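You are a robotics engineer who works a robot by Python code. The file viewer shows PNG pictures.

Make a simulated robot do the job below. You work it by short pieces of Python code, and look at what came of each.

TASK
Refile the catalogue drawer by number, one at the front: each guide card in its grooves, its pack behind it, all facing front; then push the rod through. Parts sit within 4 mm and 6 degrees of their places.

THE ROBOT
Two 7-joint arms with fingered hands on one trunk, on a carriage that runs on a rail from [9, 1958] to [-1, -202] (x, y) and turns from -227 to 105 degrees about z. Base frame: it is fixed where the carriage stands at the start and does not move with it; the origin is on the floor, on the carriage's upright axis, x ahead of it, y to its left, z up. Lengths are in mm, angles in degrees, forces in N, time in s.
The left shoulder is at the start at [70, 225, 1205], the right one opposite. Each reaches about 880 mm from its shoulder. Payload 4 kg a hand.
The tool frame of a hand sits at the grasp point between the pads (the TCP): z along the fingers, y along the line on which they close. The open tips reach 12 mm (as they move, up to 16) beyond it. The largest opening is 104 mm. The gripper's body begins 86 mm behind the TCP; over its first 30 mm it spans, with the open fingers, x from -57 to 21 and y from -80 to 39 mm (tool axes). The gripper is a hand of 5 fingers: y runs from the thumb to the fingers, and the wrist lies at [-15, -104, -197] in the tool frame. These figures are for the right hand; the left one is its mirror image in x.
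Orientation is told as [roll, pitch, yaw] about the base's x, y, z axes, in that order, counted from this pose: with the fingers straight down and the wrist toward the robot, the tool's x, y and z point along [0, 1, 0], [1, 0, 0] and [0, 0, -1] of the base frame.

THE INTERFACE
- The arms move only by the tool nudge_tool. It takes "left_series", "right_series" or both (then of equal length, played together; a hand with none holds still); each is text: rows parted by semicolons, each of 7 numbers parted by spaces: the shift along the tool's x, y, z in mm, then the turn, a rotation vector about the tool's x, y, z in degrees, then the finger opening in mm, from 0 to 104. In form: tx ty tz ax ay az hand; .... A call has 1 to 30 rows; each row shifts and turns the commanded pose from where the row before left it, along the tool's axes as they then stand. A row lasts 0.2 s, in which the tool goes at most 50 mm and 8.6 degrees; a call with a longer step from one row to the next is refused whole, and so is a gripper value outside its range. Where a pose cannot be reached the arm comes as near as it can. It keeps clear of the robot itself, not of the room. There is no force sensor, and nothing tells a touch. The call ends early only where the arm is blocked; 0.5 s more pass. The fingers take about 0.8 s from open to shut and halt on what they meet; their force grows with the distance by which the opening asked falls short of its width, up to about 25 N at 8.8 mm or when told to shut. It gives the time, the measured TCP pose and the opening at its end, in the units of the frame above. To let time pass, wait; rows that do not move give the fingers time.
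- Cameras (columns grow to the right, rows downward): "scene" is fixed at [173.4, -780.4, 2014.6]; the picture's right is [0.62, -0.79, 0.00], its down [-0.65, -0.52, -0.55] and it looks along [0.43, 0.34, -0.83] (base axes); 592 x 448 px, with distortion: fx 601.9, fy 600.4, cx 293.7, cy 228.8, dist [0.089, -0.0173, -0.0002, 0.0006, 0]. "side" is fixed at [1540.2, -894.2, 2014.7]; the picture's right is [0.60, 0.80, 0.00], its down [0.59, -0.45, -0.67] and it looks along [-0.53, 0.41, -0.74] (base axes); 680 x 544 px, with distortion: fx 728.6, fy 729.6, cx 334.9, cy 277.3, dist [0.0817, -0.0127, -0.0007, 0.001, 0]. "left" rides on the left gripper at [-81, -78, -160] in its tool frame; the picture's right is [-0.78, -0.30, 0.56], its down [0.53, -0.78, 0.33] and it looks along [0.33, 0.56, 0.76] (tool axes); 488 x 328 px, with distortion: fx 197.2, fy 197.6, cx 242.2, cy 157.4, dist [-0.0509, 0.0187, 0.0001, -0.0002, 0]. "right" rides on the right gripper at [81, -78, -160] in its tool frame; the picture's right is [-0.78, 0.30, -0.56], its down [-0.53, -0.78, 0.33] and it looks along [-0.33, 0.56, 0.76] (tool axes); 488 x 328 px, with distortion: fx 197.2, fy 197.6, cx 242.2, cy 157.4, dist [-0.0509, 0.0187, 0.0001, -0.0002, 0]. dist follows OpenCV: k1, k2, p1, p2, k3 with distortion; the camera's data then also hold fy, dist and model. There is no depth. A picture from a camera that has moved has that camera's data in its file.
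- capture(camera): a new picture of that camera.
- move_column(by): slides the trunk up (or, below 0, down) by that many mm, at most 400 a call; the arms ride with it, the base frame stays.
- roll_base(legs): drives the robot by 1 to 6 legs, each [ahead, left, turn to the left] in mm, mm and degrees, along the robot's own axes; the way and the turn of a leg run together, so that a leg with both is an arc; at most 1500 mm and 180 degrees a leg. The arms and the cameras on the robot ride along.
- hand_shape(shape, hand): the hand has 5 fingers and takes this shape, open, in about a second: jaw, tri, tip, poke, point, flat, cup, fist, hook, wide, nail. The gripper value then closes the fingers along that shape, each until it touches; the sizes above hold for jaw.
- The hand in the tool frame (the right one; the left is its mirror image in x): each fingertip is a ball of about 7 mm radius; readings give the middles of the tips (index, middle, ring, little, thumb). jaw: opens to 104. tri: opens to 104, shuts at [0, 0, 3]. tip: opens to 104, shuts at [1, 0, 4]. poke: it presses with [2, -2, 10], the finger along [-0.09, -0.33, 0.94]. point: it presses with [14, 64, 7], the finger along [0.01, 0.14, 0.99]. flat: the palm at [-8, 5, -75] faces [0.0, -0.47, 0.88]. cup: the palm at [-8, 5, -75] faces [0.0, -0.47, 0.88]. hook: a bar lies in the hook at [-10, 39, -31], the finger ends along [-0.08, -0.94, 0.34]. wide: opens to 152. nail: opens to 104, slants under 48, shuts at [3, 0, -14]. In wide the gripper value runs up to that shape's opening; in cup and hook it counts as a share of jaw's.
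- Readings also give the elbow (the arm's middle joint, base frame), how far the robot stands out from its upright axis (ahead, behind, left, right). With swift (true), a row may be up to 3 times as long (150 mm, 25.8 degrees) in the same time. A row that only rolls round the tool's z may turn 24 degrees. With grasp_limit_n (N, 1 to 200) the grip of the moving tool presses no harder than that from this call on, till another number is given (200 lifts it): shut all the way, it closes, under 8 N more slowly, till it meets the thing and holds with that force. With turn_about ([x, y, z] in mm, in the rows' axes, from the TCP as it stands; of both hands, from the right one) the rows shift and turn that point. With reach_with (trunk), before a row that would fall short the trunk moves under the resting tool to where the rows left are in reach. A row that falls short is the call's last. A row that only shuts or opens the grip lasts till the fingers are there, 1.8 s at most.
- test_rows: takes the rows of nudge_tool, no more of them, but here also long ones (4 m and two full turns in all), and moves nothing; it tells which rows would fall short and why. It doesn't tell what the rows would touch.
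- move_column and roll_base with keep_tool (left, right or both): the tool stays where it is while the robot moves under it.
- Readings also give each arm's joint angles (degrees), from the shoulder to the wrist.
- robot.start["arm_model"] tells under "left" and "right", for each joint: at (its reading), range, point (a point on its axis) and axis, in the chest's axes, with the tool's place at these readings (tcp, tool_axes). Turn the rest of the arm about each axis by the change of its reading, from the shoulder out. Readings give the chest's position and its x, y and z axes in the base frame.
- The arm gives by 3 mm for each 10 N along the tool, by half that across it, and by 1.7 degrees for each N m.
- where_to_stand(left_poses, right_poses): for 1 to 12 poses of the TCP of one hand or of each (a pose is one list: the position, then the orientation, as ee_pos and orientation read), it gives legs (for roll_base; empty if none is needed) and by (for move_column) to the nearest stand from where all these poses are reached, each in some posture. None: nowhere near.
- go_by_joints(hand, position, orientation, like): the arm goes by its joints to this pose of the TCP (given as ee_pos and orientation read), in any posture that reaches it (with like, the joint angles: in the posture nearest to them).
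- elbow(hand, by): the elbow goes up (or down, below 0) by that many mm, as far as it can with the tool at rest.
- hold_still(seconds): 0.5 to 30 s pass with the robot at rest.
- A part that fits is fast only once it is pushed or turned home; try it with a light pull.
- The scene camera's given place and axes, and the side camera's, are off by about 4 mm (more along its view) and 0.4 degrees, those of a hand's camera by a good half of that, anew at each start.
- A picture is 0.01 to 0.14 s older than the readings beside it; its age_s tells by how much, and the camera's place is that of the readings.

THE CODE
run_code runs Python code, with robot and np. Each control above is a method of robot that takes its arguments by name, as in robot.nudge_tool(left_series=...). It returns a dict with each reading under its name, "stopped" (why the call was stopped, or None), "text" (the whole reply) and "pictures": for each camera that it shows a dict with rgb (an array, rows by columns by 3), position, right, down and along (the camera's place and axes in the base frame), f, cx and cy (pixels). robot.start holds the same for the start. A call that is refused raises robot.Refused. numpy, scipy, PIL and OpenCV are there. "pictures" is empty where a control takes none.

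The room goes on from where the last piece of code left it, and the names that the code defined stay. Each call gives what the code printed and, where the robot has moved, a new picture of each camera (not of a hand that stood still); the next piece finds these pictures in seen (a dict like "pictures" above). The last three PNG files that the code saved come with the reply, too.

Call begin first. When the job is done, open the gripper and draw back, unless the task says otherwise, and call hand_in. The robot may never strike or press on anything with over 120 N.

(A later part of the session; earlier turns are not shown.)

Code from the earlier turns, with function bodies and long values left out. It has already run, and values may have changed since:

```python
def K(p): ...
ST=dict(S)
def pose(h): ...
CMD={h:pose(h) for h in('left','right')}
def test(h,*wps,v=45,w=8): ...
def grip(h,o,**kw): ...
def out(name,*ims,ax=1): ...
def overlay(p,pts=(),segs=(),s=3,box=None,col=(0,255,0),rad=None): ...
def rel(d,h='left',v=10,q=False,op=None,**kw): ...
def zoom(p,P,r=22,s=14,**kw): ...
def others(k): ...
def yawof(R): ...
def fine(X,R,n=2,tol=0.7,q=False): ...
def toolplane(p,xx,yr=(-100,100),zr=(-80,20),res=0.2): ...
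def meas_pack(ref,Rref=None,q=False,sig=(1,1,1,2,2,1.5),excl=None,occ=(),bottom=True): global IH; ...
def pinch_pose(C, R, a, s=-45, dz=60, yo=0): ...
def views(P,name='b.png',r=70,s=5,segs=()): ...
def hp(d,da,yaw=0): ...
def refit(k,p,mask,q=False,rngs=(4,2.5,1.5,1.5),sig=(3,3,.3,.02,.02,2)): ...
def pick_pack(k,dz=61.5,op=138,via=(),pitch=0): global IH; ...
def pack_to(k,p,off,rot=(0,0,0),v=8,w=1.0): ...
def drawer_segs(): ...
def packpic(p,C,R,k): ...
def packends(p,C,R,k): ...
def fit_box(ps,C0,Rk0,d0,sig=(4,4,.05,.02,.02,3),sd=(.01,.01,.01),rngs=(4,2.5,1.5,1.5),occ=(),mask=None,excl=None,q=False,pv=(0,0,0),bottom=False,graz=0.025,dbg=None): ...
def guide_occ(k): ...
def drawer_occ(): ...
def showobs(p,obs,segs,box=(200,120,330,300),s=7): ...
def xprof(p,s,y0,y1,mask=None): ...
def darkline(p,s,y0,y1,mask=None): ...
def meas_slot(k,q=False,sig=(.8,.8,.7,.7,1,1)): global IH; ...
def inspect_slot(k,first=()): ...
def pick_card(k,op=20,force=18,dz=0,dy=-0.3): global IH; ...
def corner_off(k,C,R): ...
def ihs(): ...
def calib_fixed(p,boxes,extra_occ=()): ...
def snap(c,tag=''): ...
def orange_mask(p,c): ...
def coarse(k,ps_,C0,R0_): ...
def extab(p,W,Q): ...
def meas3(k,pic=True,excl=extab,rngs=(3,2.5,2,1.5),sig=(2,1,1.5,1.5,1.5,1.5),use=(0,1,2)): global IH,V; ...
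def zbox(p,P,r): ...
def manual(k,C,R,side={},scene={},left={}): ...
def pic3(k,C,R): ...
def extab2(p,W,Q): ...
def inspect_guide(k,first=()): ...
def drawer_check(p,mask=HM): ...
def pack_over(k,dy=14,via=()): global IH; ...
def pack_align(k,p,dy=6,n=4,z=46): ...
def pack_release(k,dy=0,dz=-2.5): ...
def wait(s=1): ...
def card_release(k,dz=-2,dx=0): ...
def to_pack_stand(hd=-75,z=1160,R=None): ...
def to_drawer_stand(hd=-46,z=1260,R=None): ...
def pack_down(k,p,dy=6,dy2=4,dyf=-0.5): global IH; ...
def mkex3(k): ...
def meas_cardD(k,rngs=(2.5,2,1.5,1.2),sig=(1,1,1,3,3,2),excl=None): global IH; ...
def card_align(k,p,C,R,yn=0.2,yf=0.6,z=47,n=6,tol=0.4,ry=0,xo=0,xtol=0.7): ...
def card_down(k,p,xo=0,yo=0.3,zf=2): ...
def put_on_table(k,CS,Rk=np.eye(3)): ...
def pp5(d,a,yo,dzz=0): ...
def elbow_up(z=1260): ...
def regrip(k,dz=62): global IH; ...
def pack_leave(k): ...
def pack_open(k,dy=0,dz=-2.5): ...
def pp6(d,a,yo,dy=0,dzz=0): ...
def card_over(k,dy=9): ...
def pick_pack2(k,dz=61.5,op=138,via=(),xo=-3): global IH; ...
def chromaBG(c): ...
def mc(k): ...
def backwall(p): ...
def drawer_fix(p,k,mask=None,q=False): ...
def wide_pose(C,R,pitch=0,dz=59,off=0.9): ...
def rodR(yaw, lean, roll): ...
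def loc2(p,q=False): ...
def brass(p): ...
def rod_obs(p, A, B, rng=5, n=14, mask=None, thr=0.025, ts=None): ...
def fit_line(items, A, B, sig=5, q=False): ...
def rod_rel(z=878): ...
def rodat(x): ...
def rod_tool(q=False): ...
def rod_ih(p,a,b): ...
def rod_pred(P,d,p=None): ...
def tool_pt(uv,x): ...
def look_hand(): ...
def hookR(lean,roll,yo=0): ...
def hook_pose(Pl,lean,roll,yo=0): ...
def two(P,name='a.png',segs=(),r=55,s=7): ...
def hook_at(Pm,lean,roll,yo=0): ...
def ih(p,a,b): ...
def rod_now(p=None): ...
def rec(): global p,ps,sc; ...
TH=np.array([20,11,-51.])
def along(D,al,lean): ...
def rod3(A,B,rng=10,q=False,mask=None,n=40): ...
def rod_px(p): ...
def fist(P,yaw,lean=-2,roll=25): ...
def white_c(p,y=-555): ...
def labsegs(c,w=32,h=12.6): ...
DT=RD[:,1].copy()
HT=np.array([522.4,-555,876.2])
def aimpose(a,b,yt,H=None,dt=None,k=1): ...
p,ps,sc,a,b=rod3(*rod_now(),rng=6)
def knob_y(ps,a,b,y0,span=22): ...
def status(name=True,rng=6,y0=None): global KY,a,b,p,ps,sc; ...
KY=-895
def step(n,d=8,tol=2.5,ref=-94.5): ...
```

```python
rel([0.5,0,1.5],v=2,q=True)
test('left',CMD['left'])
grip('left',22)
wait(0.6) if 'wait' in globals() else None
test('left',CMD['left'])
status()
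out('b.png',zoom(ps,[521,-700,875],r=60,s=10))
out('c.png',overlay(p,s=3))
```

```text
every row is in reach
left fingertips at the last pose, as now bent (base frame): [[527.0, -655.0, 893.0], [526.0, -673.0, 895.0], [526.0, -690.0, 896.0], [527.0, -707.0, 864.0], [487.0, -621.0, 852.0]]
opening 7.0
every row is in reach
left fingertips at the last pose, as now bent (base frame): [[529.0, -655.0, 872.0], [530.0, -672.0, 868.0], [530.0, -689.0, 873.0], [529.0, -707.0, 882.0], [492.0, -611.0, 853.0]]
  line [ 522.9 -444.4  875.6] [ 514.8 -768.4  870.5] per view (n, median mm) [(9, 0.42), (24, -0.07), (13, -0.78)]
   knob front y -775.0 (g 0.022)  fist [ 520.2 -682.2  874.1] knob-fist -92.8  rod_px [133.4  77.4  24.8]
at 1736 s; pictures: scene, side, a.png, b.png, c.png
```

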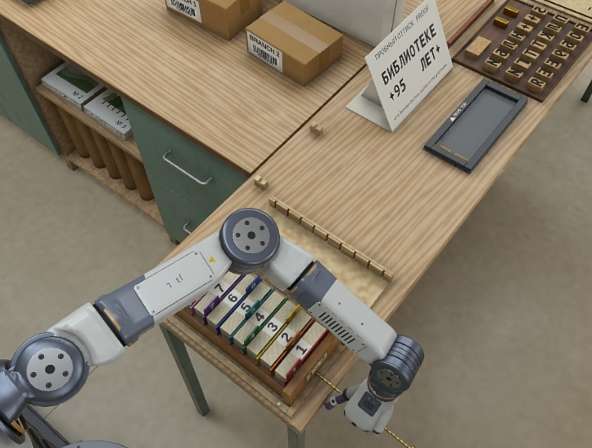

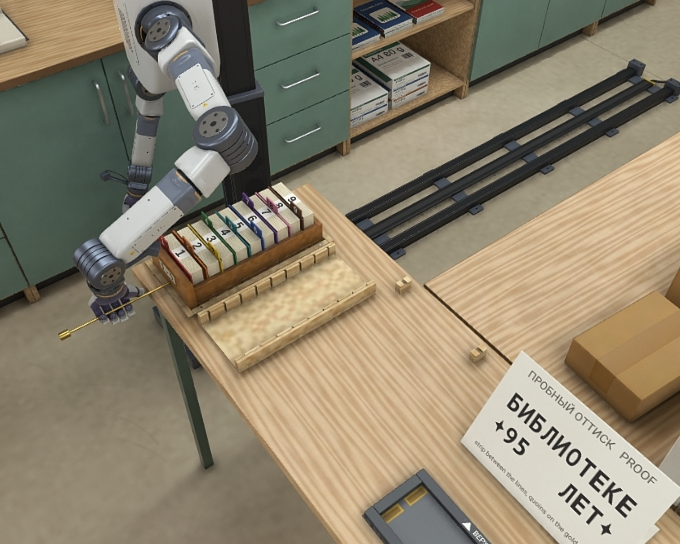

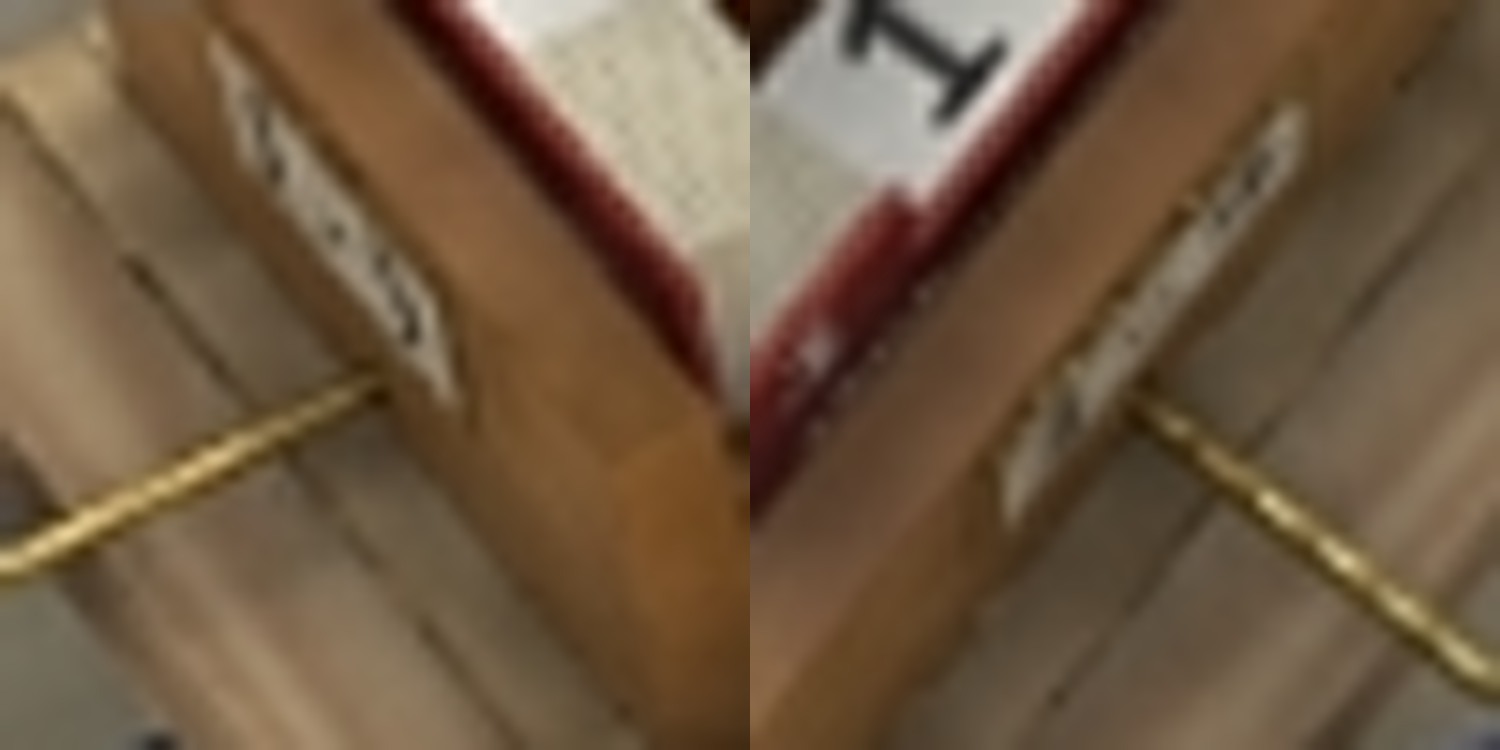

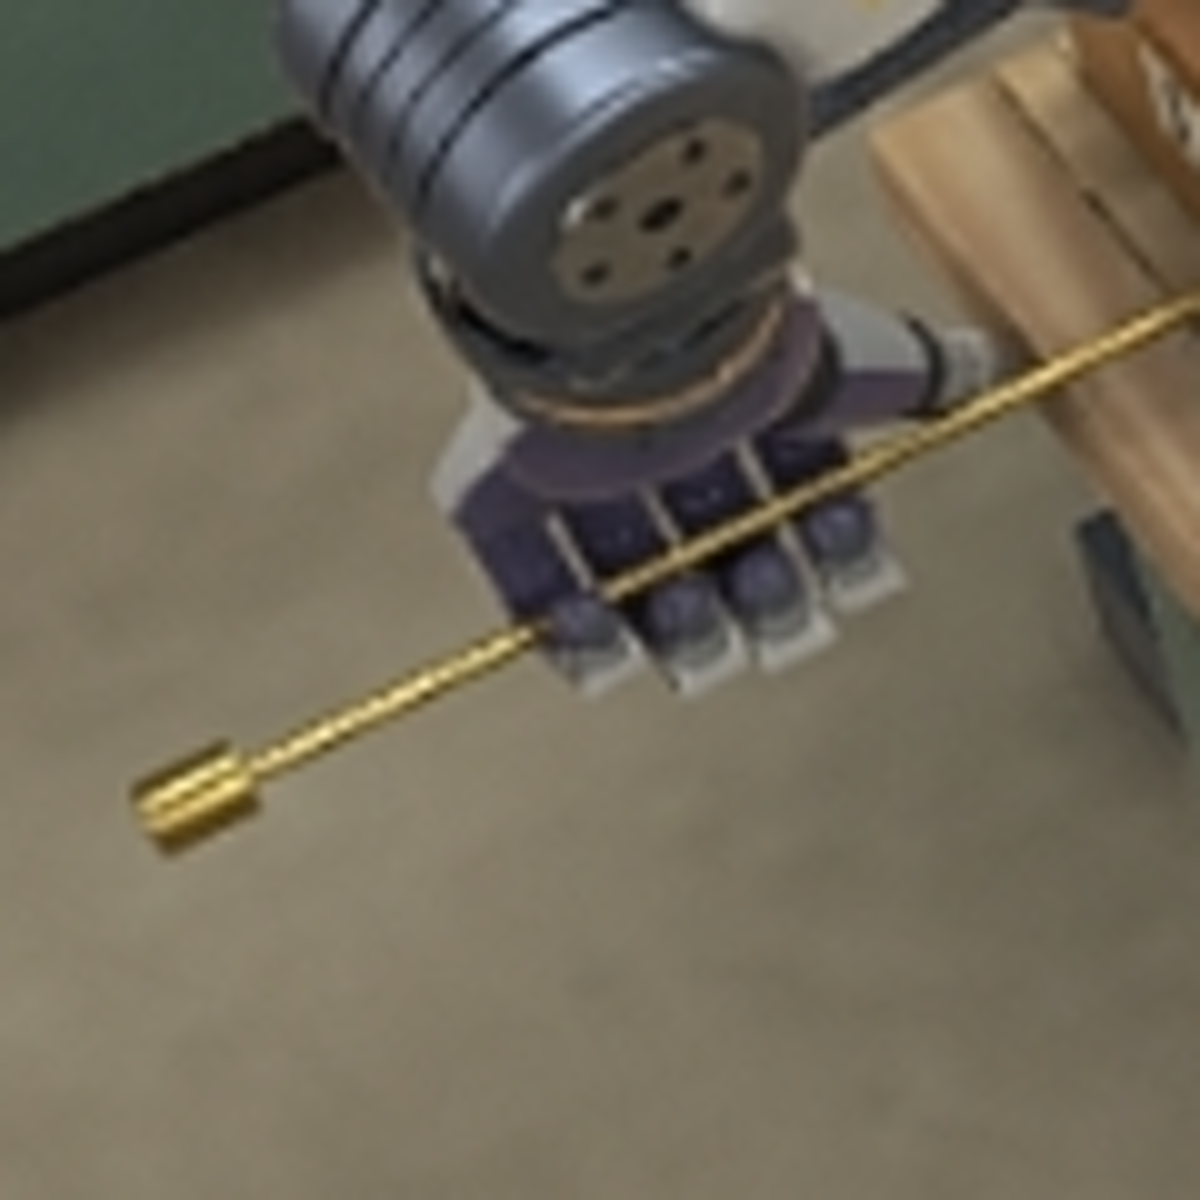

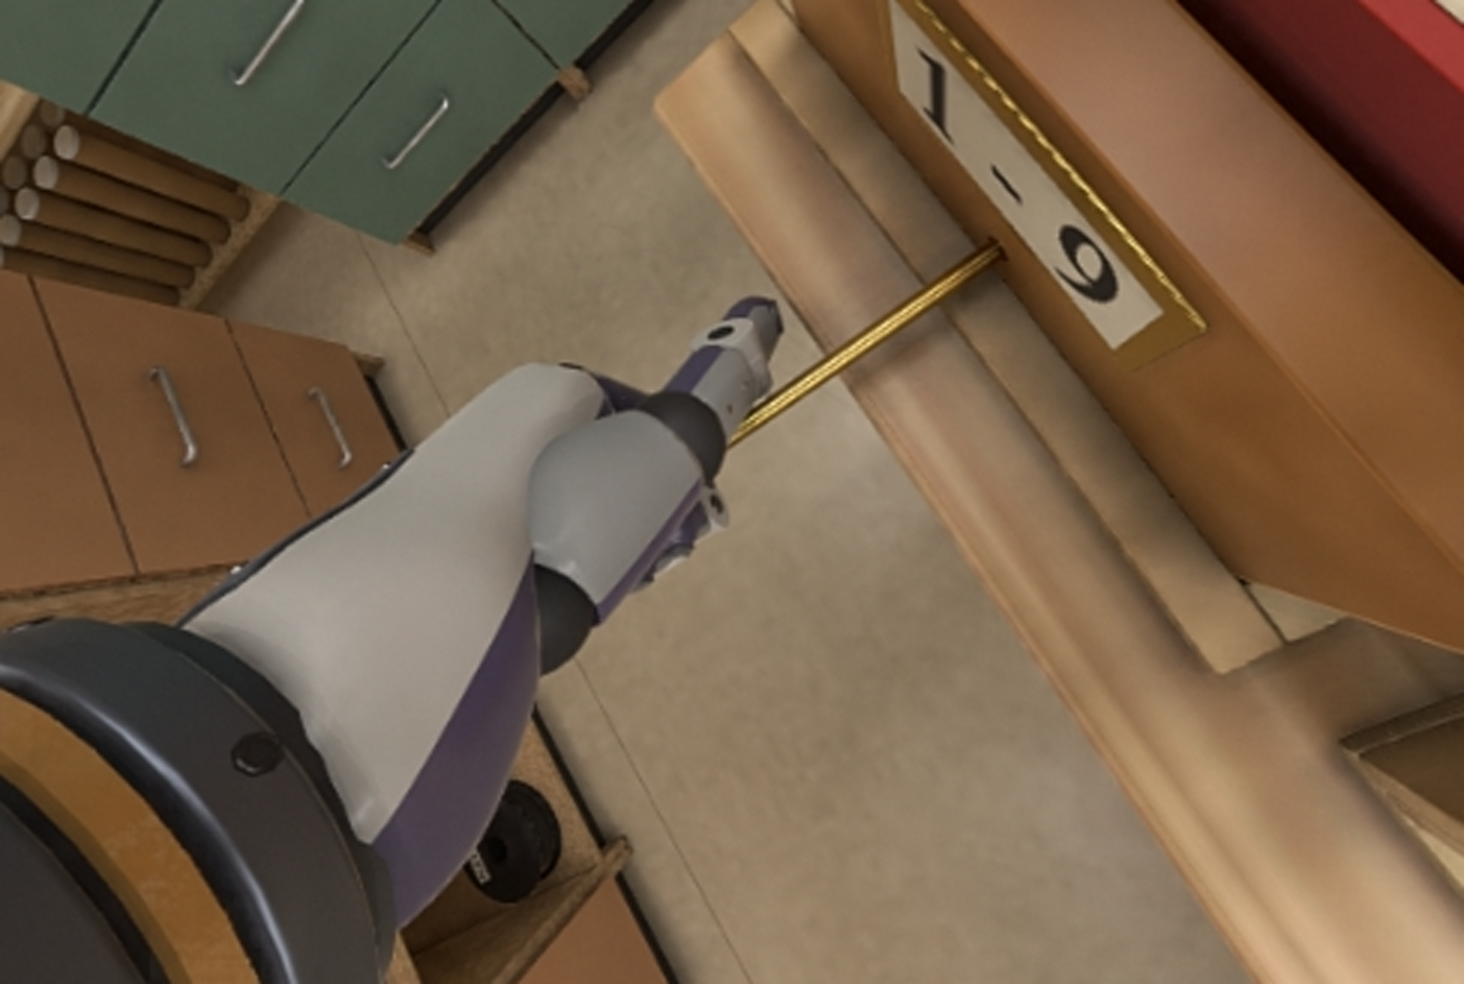

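```python
A0,B0=a.copy(),b.copy()
def rod_out(rng=6,ky=None,n=30,hand=True,q=False):
    # the part of the rod outside the drawer
    global p,ps,sc,a,b,KY
    ky=KY if ky is None else ky
    d=(a-b)/np.linalg.norm(a-b);A=a+d*(-562-a[1])/d[1];B=a+d*(ky+5-a[1])/d[1]
    p=snap('left');loc2(p,q=True);ps=snap('side');sc=snap('scene')
    for r_ in (rng,4):
        its=[(ps,rod_obs(ps,A,B,n=n,rng=min(5,r_*0.6)),.7),(sc,rod_obs(sc,A,B,n=n,rng=min(4,r_*0.5)),.9)]
        if hand: its.append((p,rod_obs(p,A,B,n=n,rng=r_*1.3),.5))
        A,B=fit_line(its,A,B,q=q or r_!=4,sig=6)
    a,b=A,B;KY,g=knob_y(ps,a,b,ky);X,R=pose('left');F=X+R@TH
    print('   knob front y %.1f (g %.3f)  fist'%(KY,g),F.round(1),'knob-fist %.1f'%(KY-F[1]))
rel(-DT*15,v=3,q=True);rod_out()
if KY>-779:
    rel(-DT*33,v=5,q=True);rod_out()
test('left',CMD['left'])
out('b.png',zoom(ps,[521,-700,875],r=60,s=10))
```

```text
line [ 521.4 -562.   874.2] [ 514.  -770.   870.5] per view (n, median mm) [(28, 0.03), (14, 0.22), (12, -0.15)]
   knob front y -791.0 (g 0.020)  fist [ 520.8 -697.7  873.6] knob-fist -93.3
every row is in reach
left fingertips at the last pose, as now bent (base frame): [[529.0, -670.0, 872.0], [530.0, -687.0, 868.0], [530.0, -704.0, 873.0], [527.0, -722.0, 881.0], [491.0, -626.0, 853.0]]
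at 1738 s; pictures: scene, left, side, b.png
```

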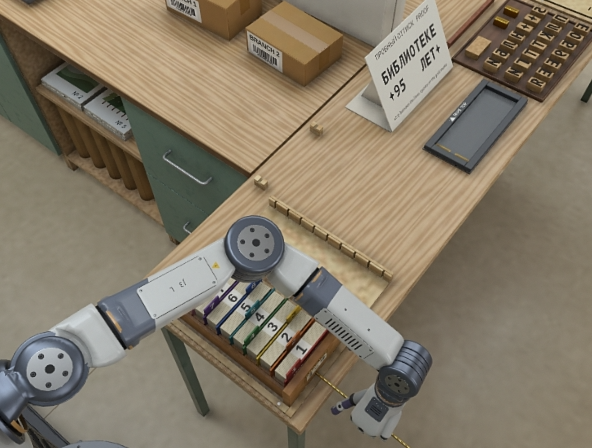

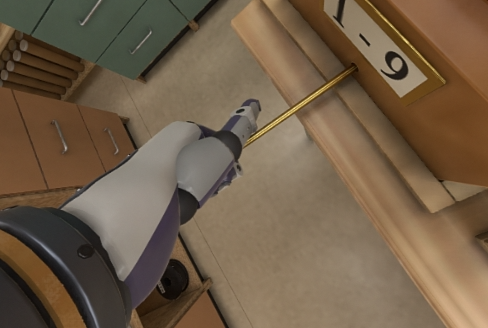

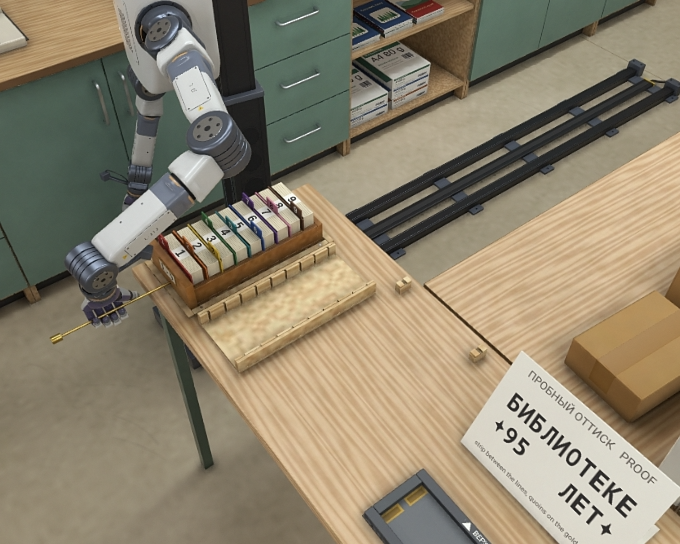

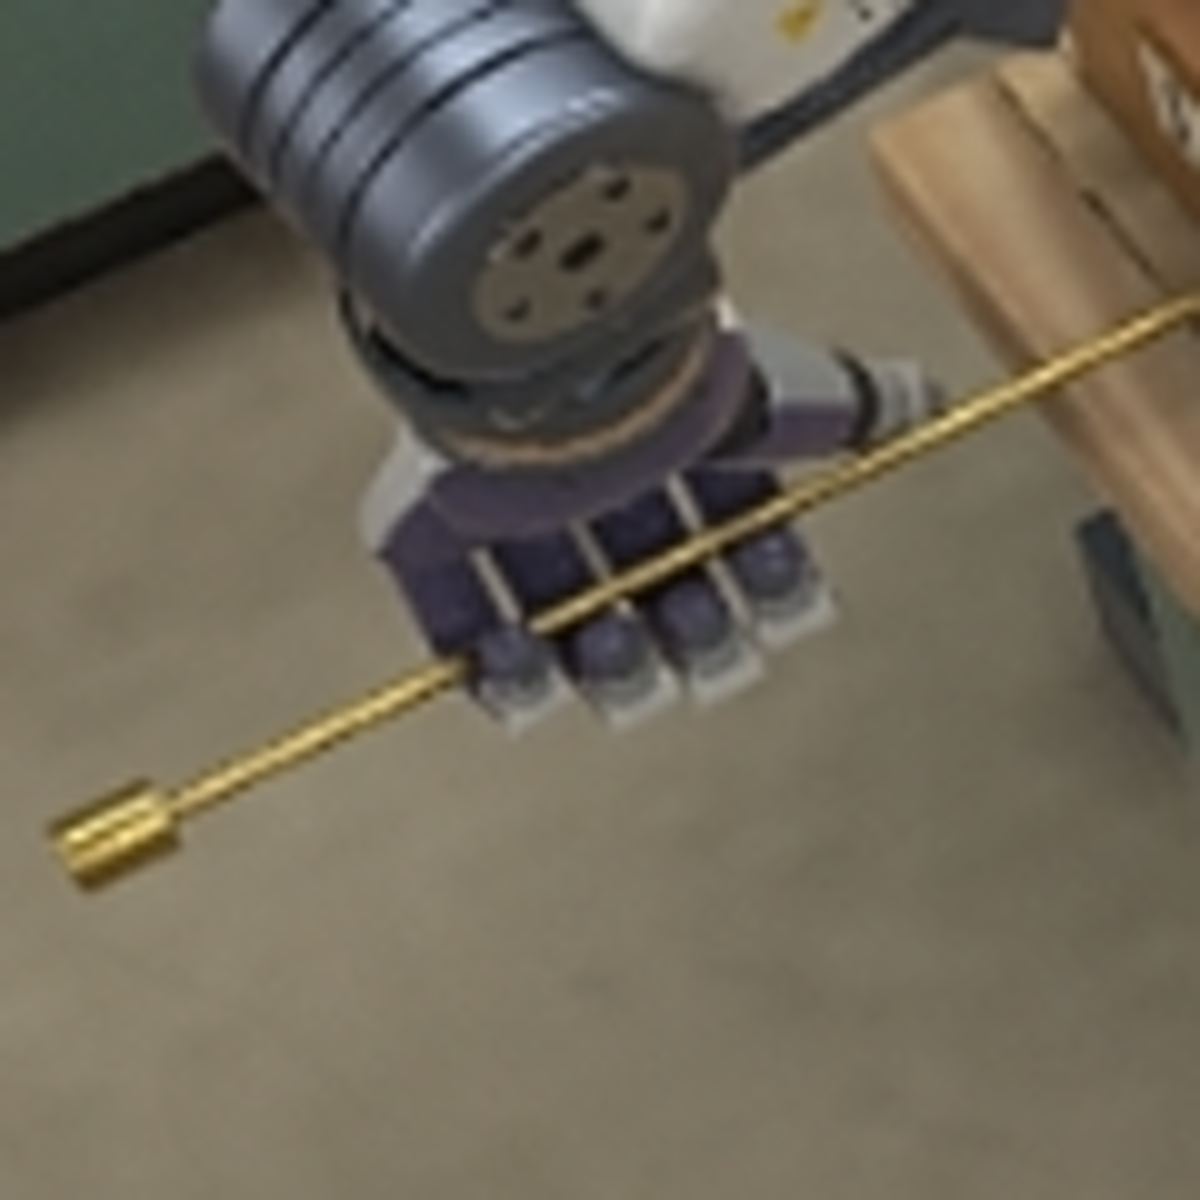

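```python
rel([4.0,0,3.0],v=1.5,q=True);rod_out()
rel(DT*15,v=2,q=True);rod_out(ky=KY+10)
test('left',CMD['left'])
out('b.png',zoom(ps,[521,-700,875],r=60,s=10))
print(ST['left_opening'])
```

```text
line [ 522.  -562.   874.2] [ 519.5 -786.3  873.8] per view (n, median mm) [(27, -0.05), (14, -0.11), (11, 0.14)]
   knob front y -790.2 (g 0.019)  fist [ 523.9 -696.9  876.9] knob-fist -93.3
  line [ 522.4 -562.   874.3] [ 520.  -775.3  873.6] per view (n, median mm) [(27, -0.02), (14, -0.01), (9, 0.03)]
   knob front y -776.2 (g 0.021)  fist [ 524.  -681.9  876.8] knob-fist -94.4
every row is in reach
left fingertips at the last pose, as now bent (base frame): [[533.0, -655.0, 874.0], [534.0, -672.0, 871.0], [534.0, -689.0, 876.0], [531.0, -706.0, 884.0], [496.0, -610.0, 856.0]]
8.1
at 1741 s; pictures: scene, left, side, b.png
```

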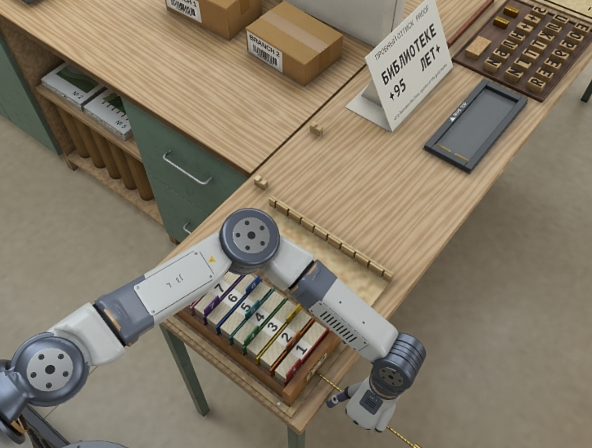

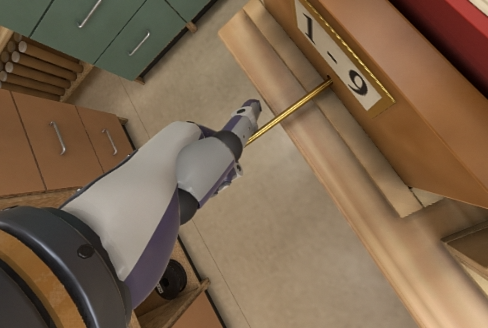

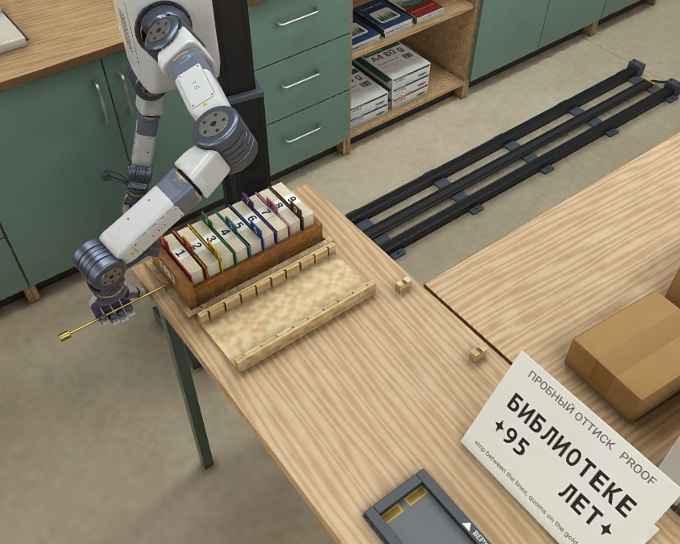

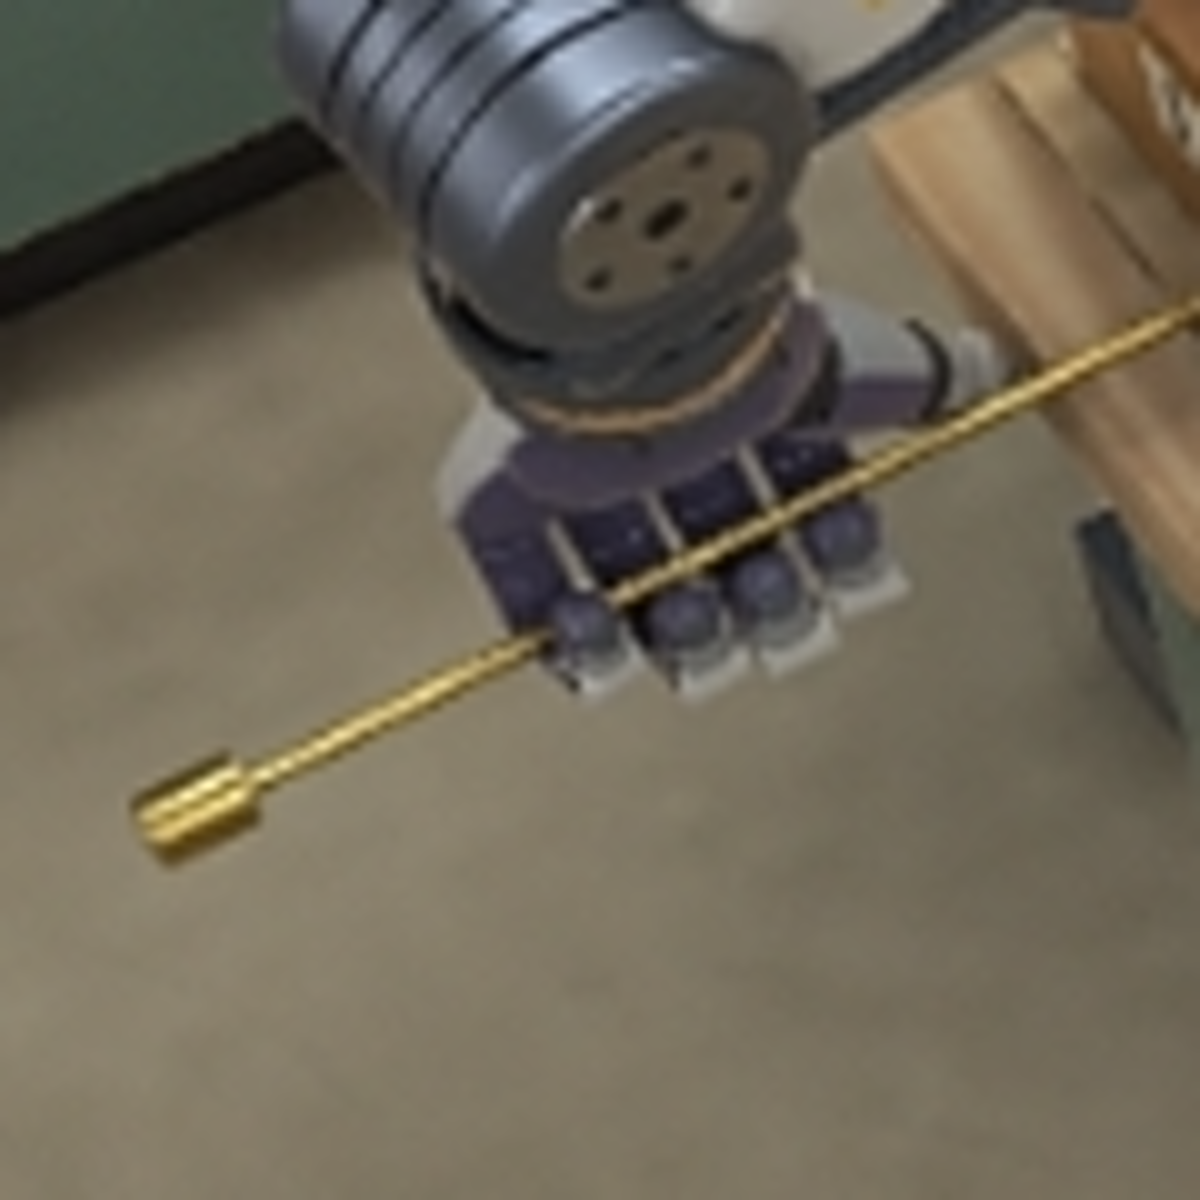

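```python
ps_ref=ps
grip('left',36);wait(0.6)
test('left',CMD['left'])
rod_out(rng=9)
out('b.png',zoom(ps,[521,-700,875],r=60,s=10))
out('c.png',zoom(ps_ref,[522,-480,930],r=55,s=7),zoom(ps,[522,-480,930],r=55,s=7))
```

```text
opening 14.0
every row is in reach
left fingertips at the last pose, as now bent (base frame): [[533.0, -655.0, 868.0], [533.0, -671.0, 863.0], [534.0, -689.0, 869.0], [532.0, -706.0, 876.0], [496.0, -610.0, 856.0]]
  line [ 521.8 -562.   873.7] [ 518.3 -771.2  869. ] per view (n, median mm) [(30, 0.02), (14, -0.15), (9, 0.17)]
   knob front y -776.0 (g 0.020)  fist [ 524.2 -681.8  877. ] knob-fist -94.2
at 1742 s; pictures: scene, left, side, b.png, c.png
```

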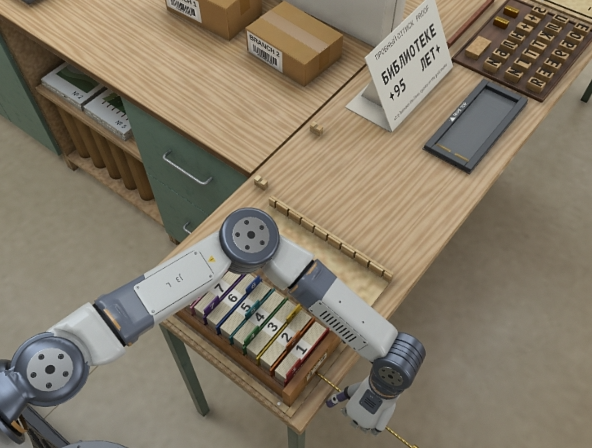

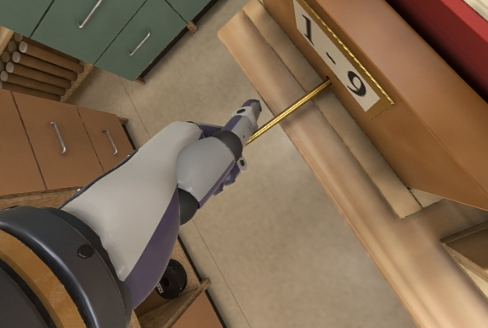

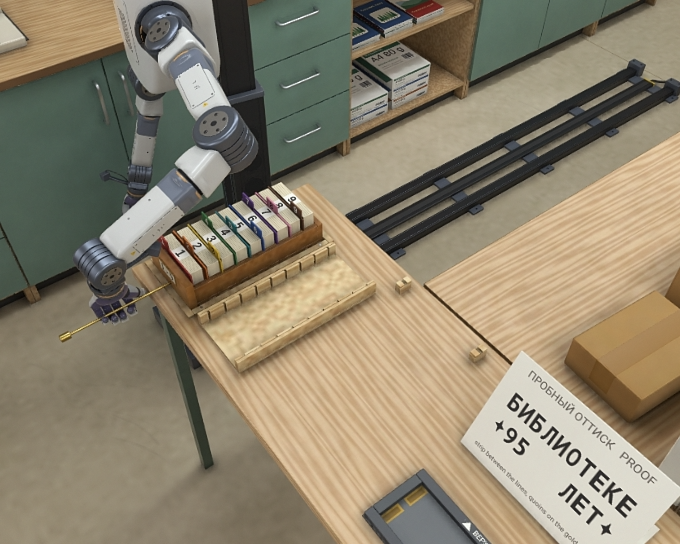

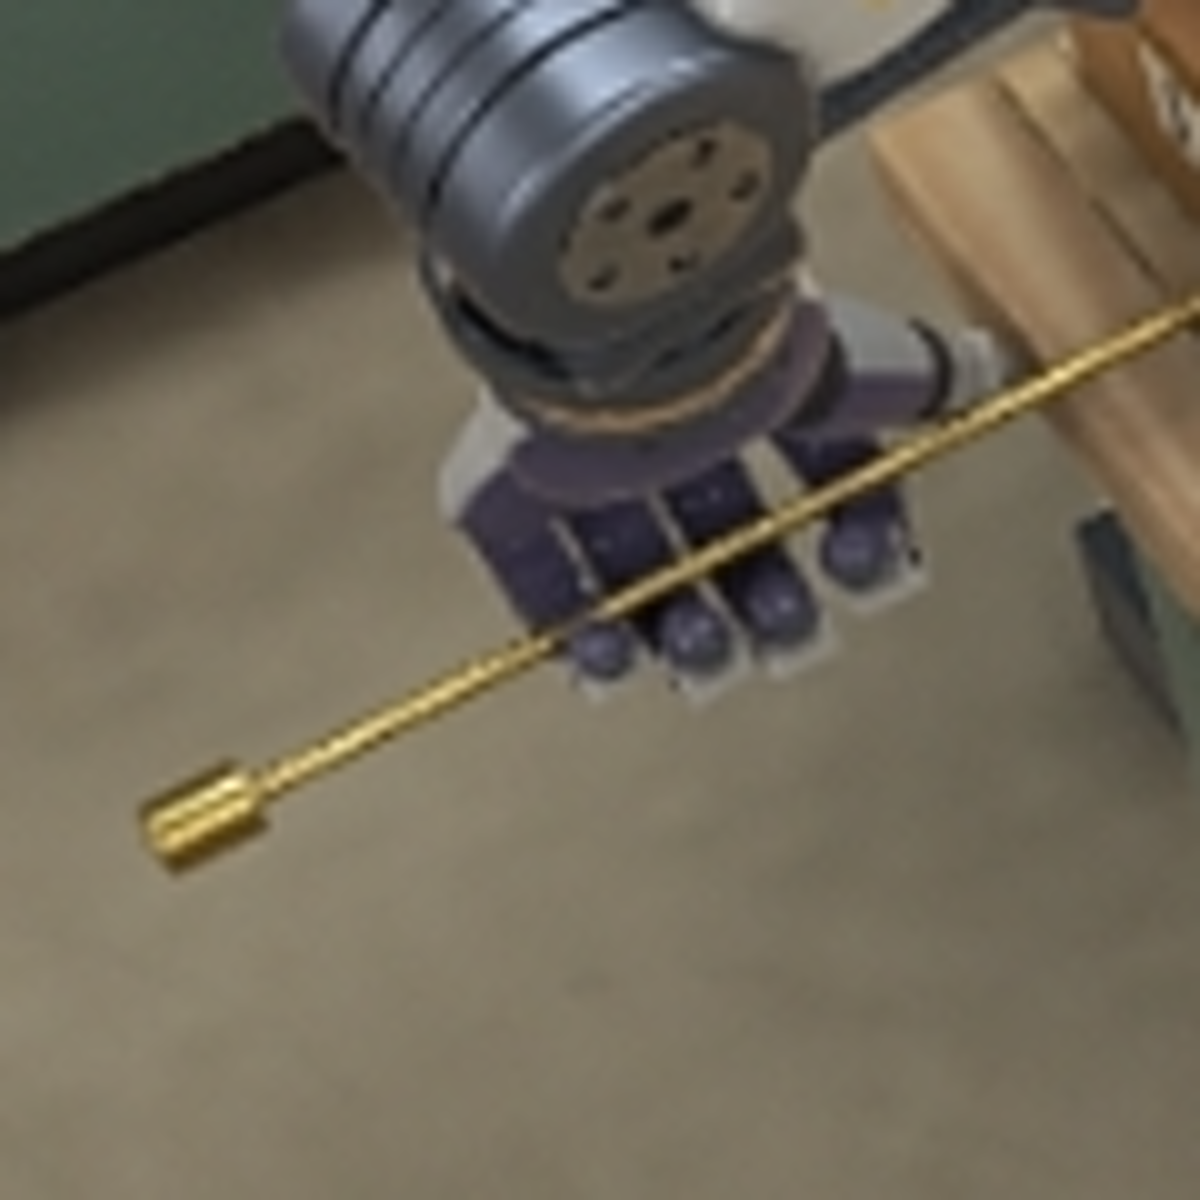

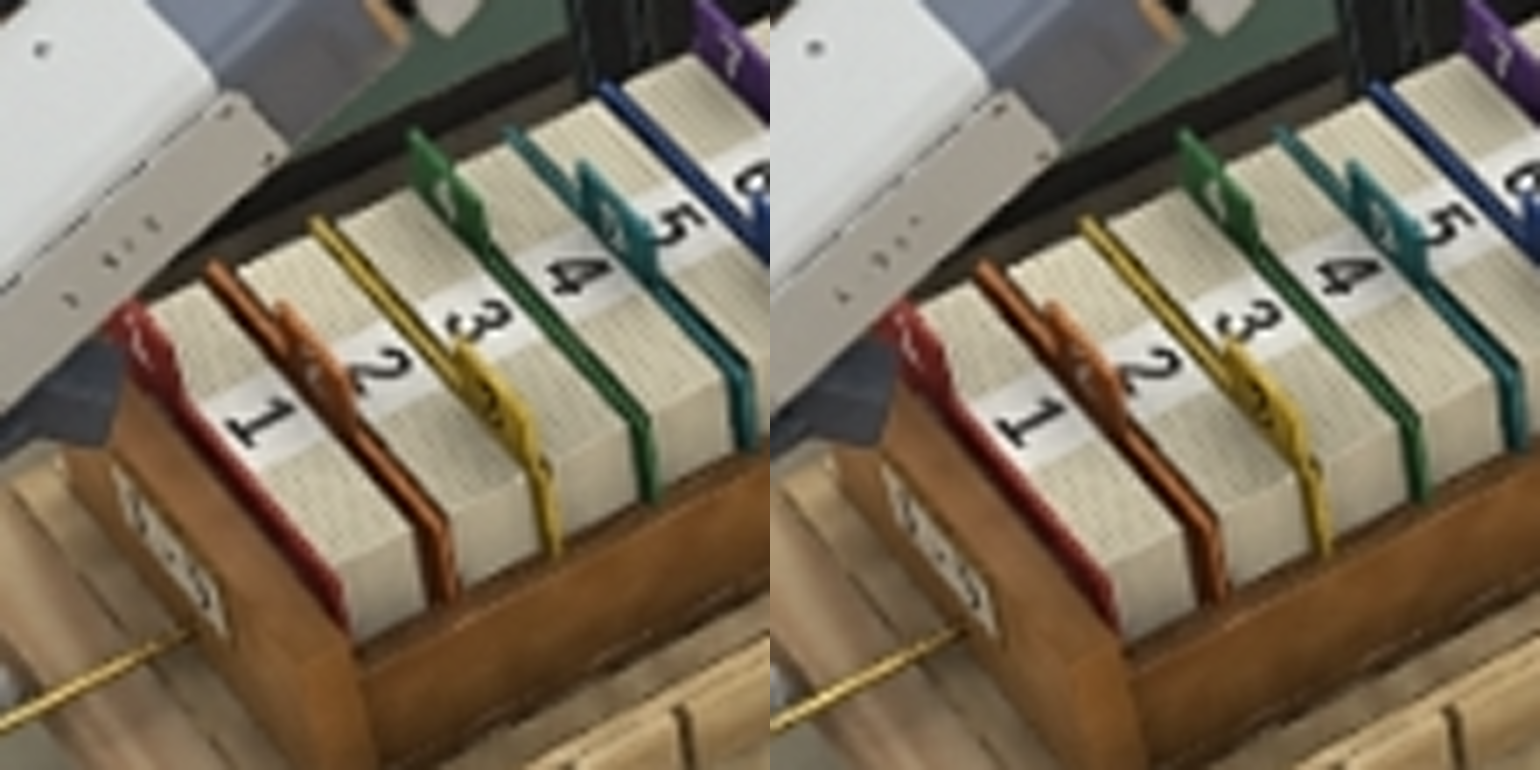

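```python
grip('left',52);wait(0.6)
test('left',CMD['left'])
rod_out(rng=9)
out('b.png',zoom(ps,[521,-700,875],r=60,s=10))
out('c.png',zoom(ps_ref,[522,-480,930],r=55,s=7),zoom(ps,[522,-480,930],r=55,s=7))
```

```text
opening 20.4
every row is in reach
left fingertips at the last pose, as now bent (base frame): [[531.0, -654.0, 861.0], [532.0, -671.0, 855.0], [533.0, -688.0, 861.0], [532.0, -706.0, 873.0], [495.0, -611.0, 855.0]]
  line [ 522.2 -562.   873.9] [ 519.  -771.   869.2] per view (n, median mm) [(30, -0.0), (14, 0.03), (10, 0.03)]
   knob front y -776.0 (g 0.022)  fist [ 524.2 -681.8  877.1] knob-fist -94.2
at 1744 s; pictures: scene, left, side, b.png, c.png
```

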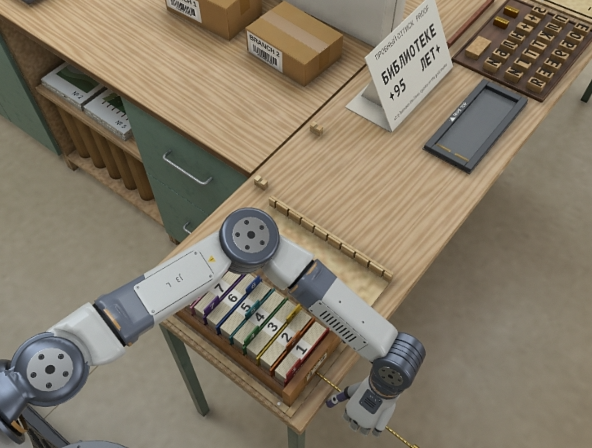

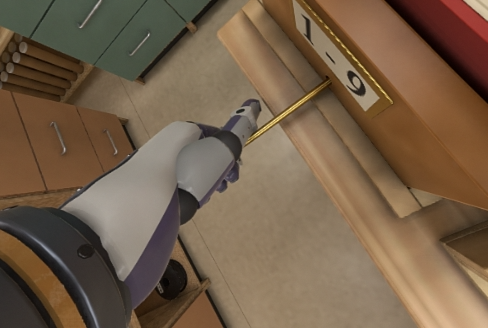

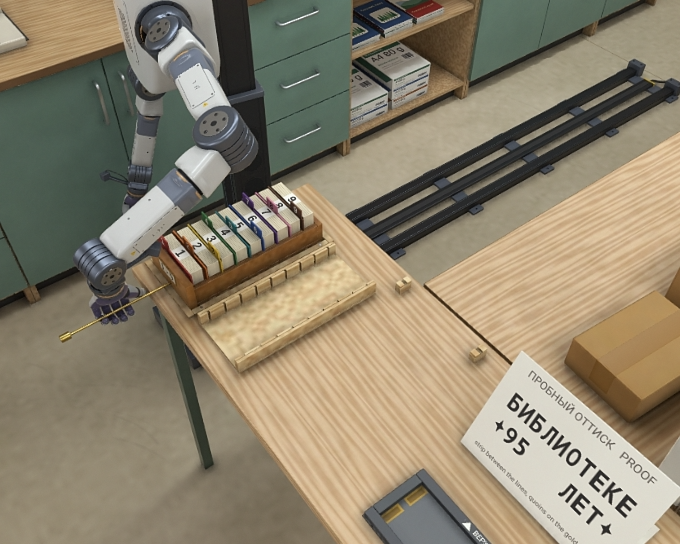

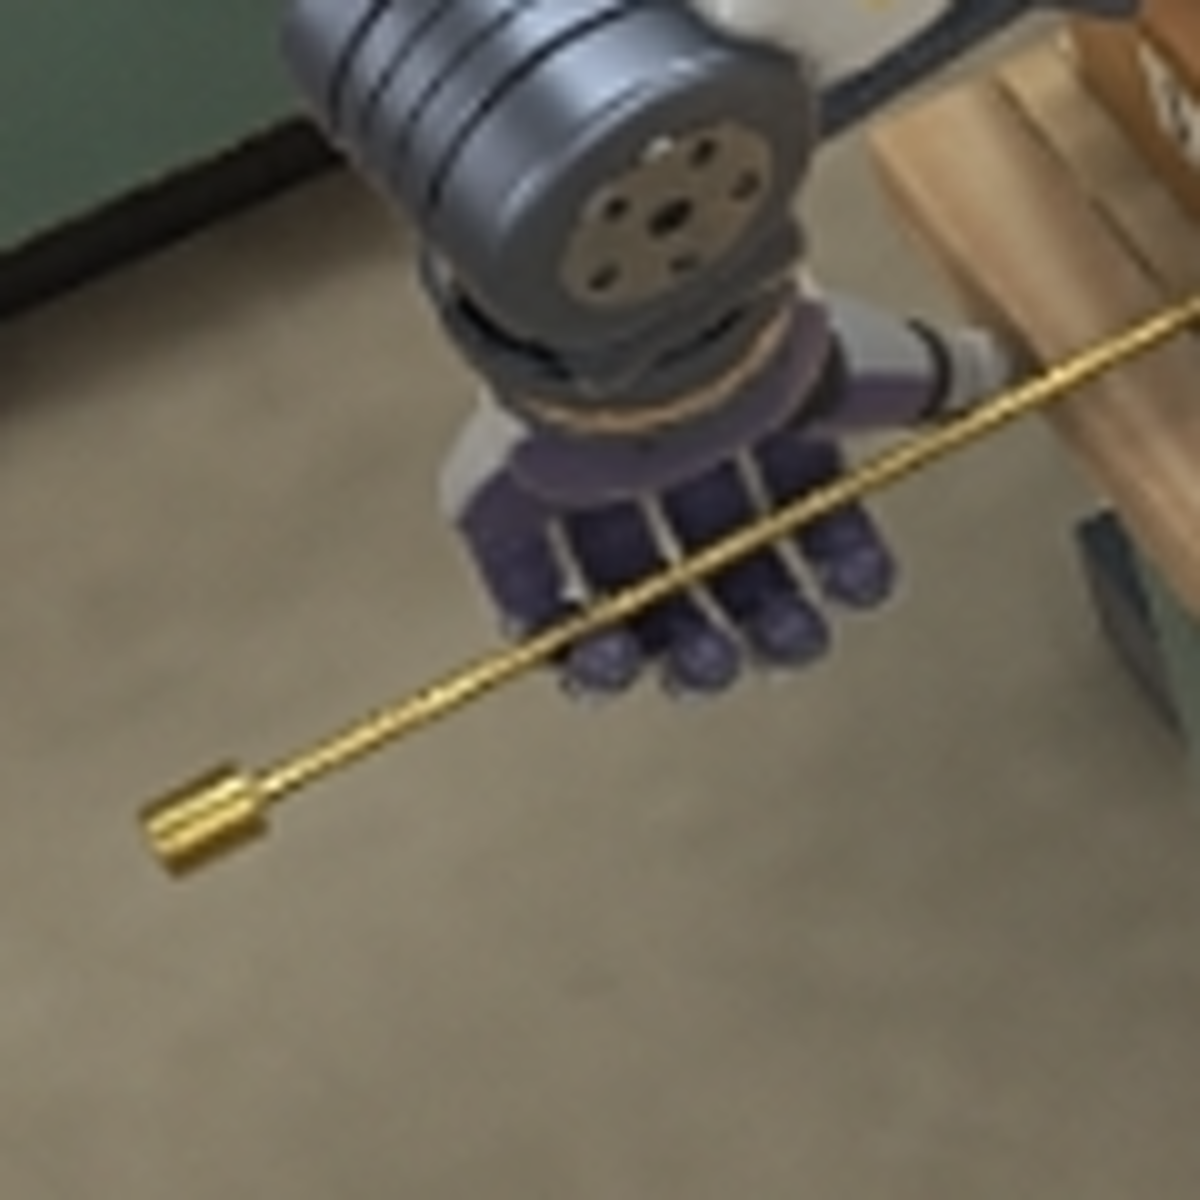

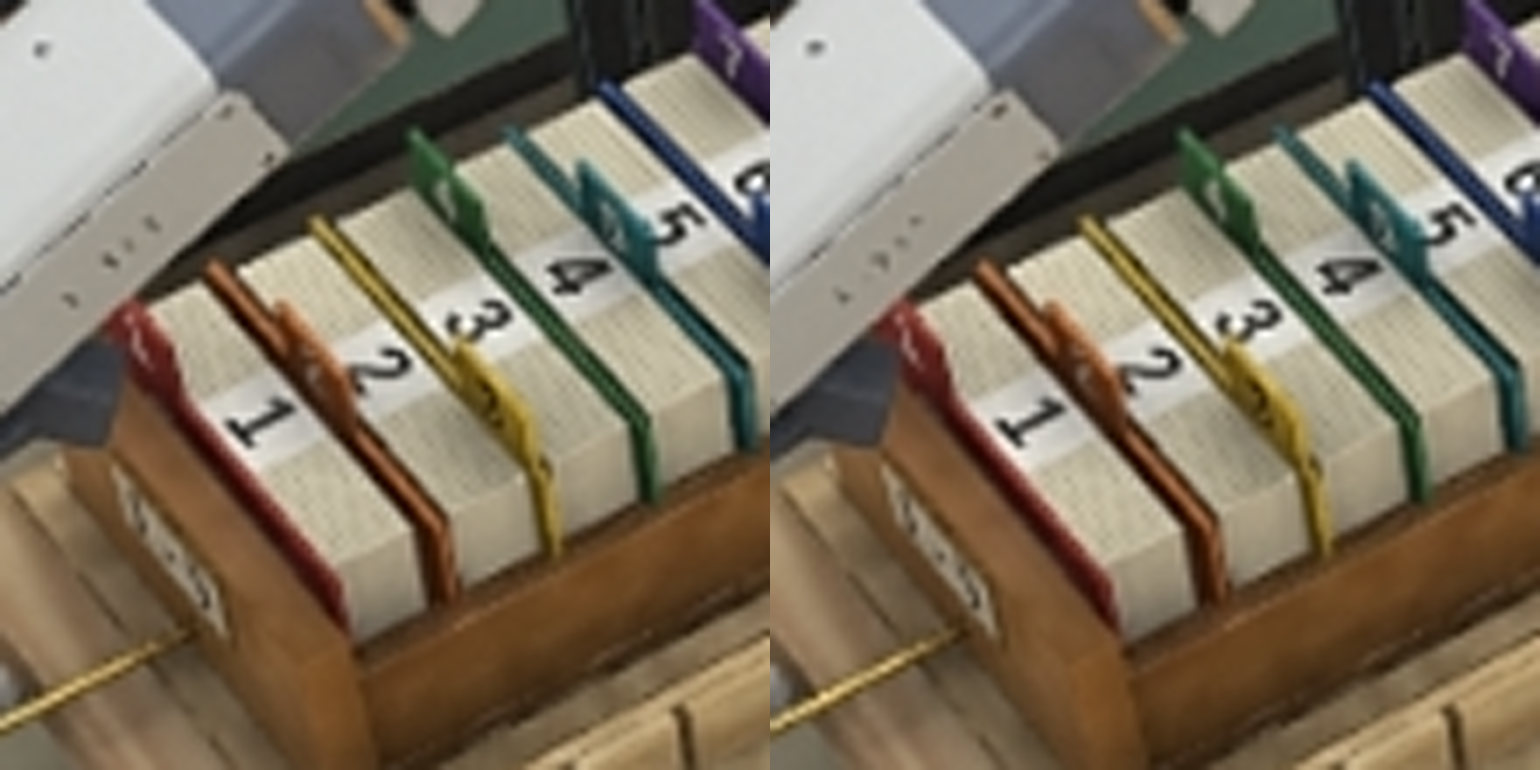

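```python
rel(-DT*15,v=3,q=True);rod_out()
if KY>-779:
    rel(-DT*35,v=5,q=True);rod_out()
test('left',CMD['left'])
out('b.png',zoom(ps,[521,-700,875],r=60,s=10))
```

```text
line [ 522.7 -562.   873.9] [ 518.9 -771.   869.4] per view (n, median mm) [(30, 0.07), (14, 0.26), (12, -0.19)]
   knob front y -776.0 (g 0.022)  fist [ 524.3 -696.5  875.4] knob-fist -79.5
  line [ 521.8 -562.   873.7] [ 518.9 -771.   870.9] per view (n, median mm) [(30, 0.06), (14, 0.11), (16, -0.05)]
   knob front y -782.0 (g 0.024)  fist [ 524.1 -731.1  877.7] knob-fist -50.9
every row is in reach
left fingertips at the last pose, as now bent (base frame): [[531.0, -704.0, 861.0], [532.0, -721.0, 855.0], [532.0, -738.0, 861.0], [531.0, -756.0, 873.0], [495.0, -661.0, 855.0]]
at 1747 s; pictures: scene, left, side, b.png
```

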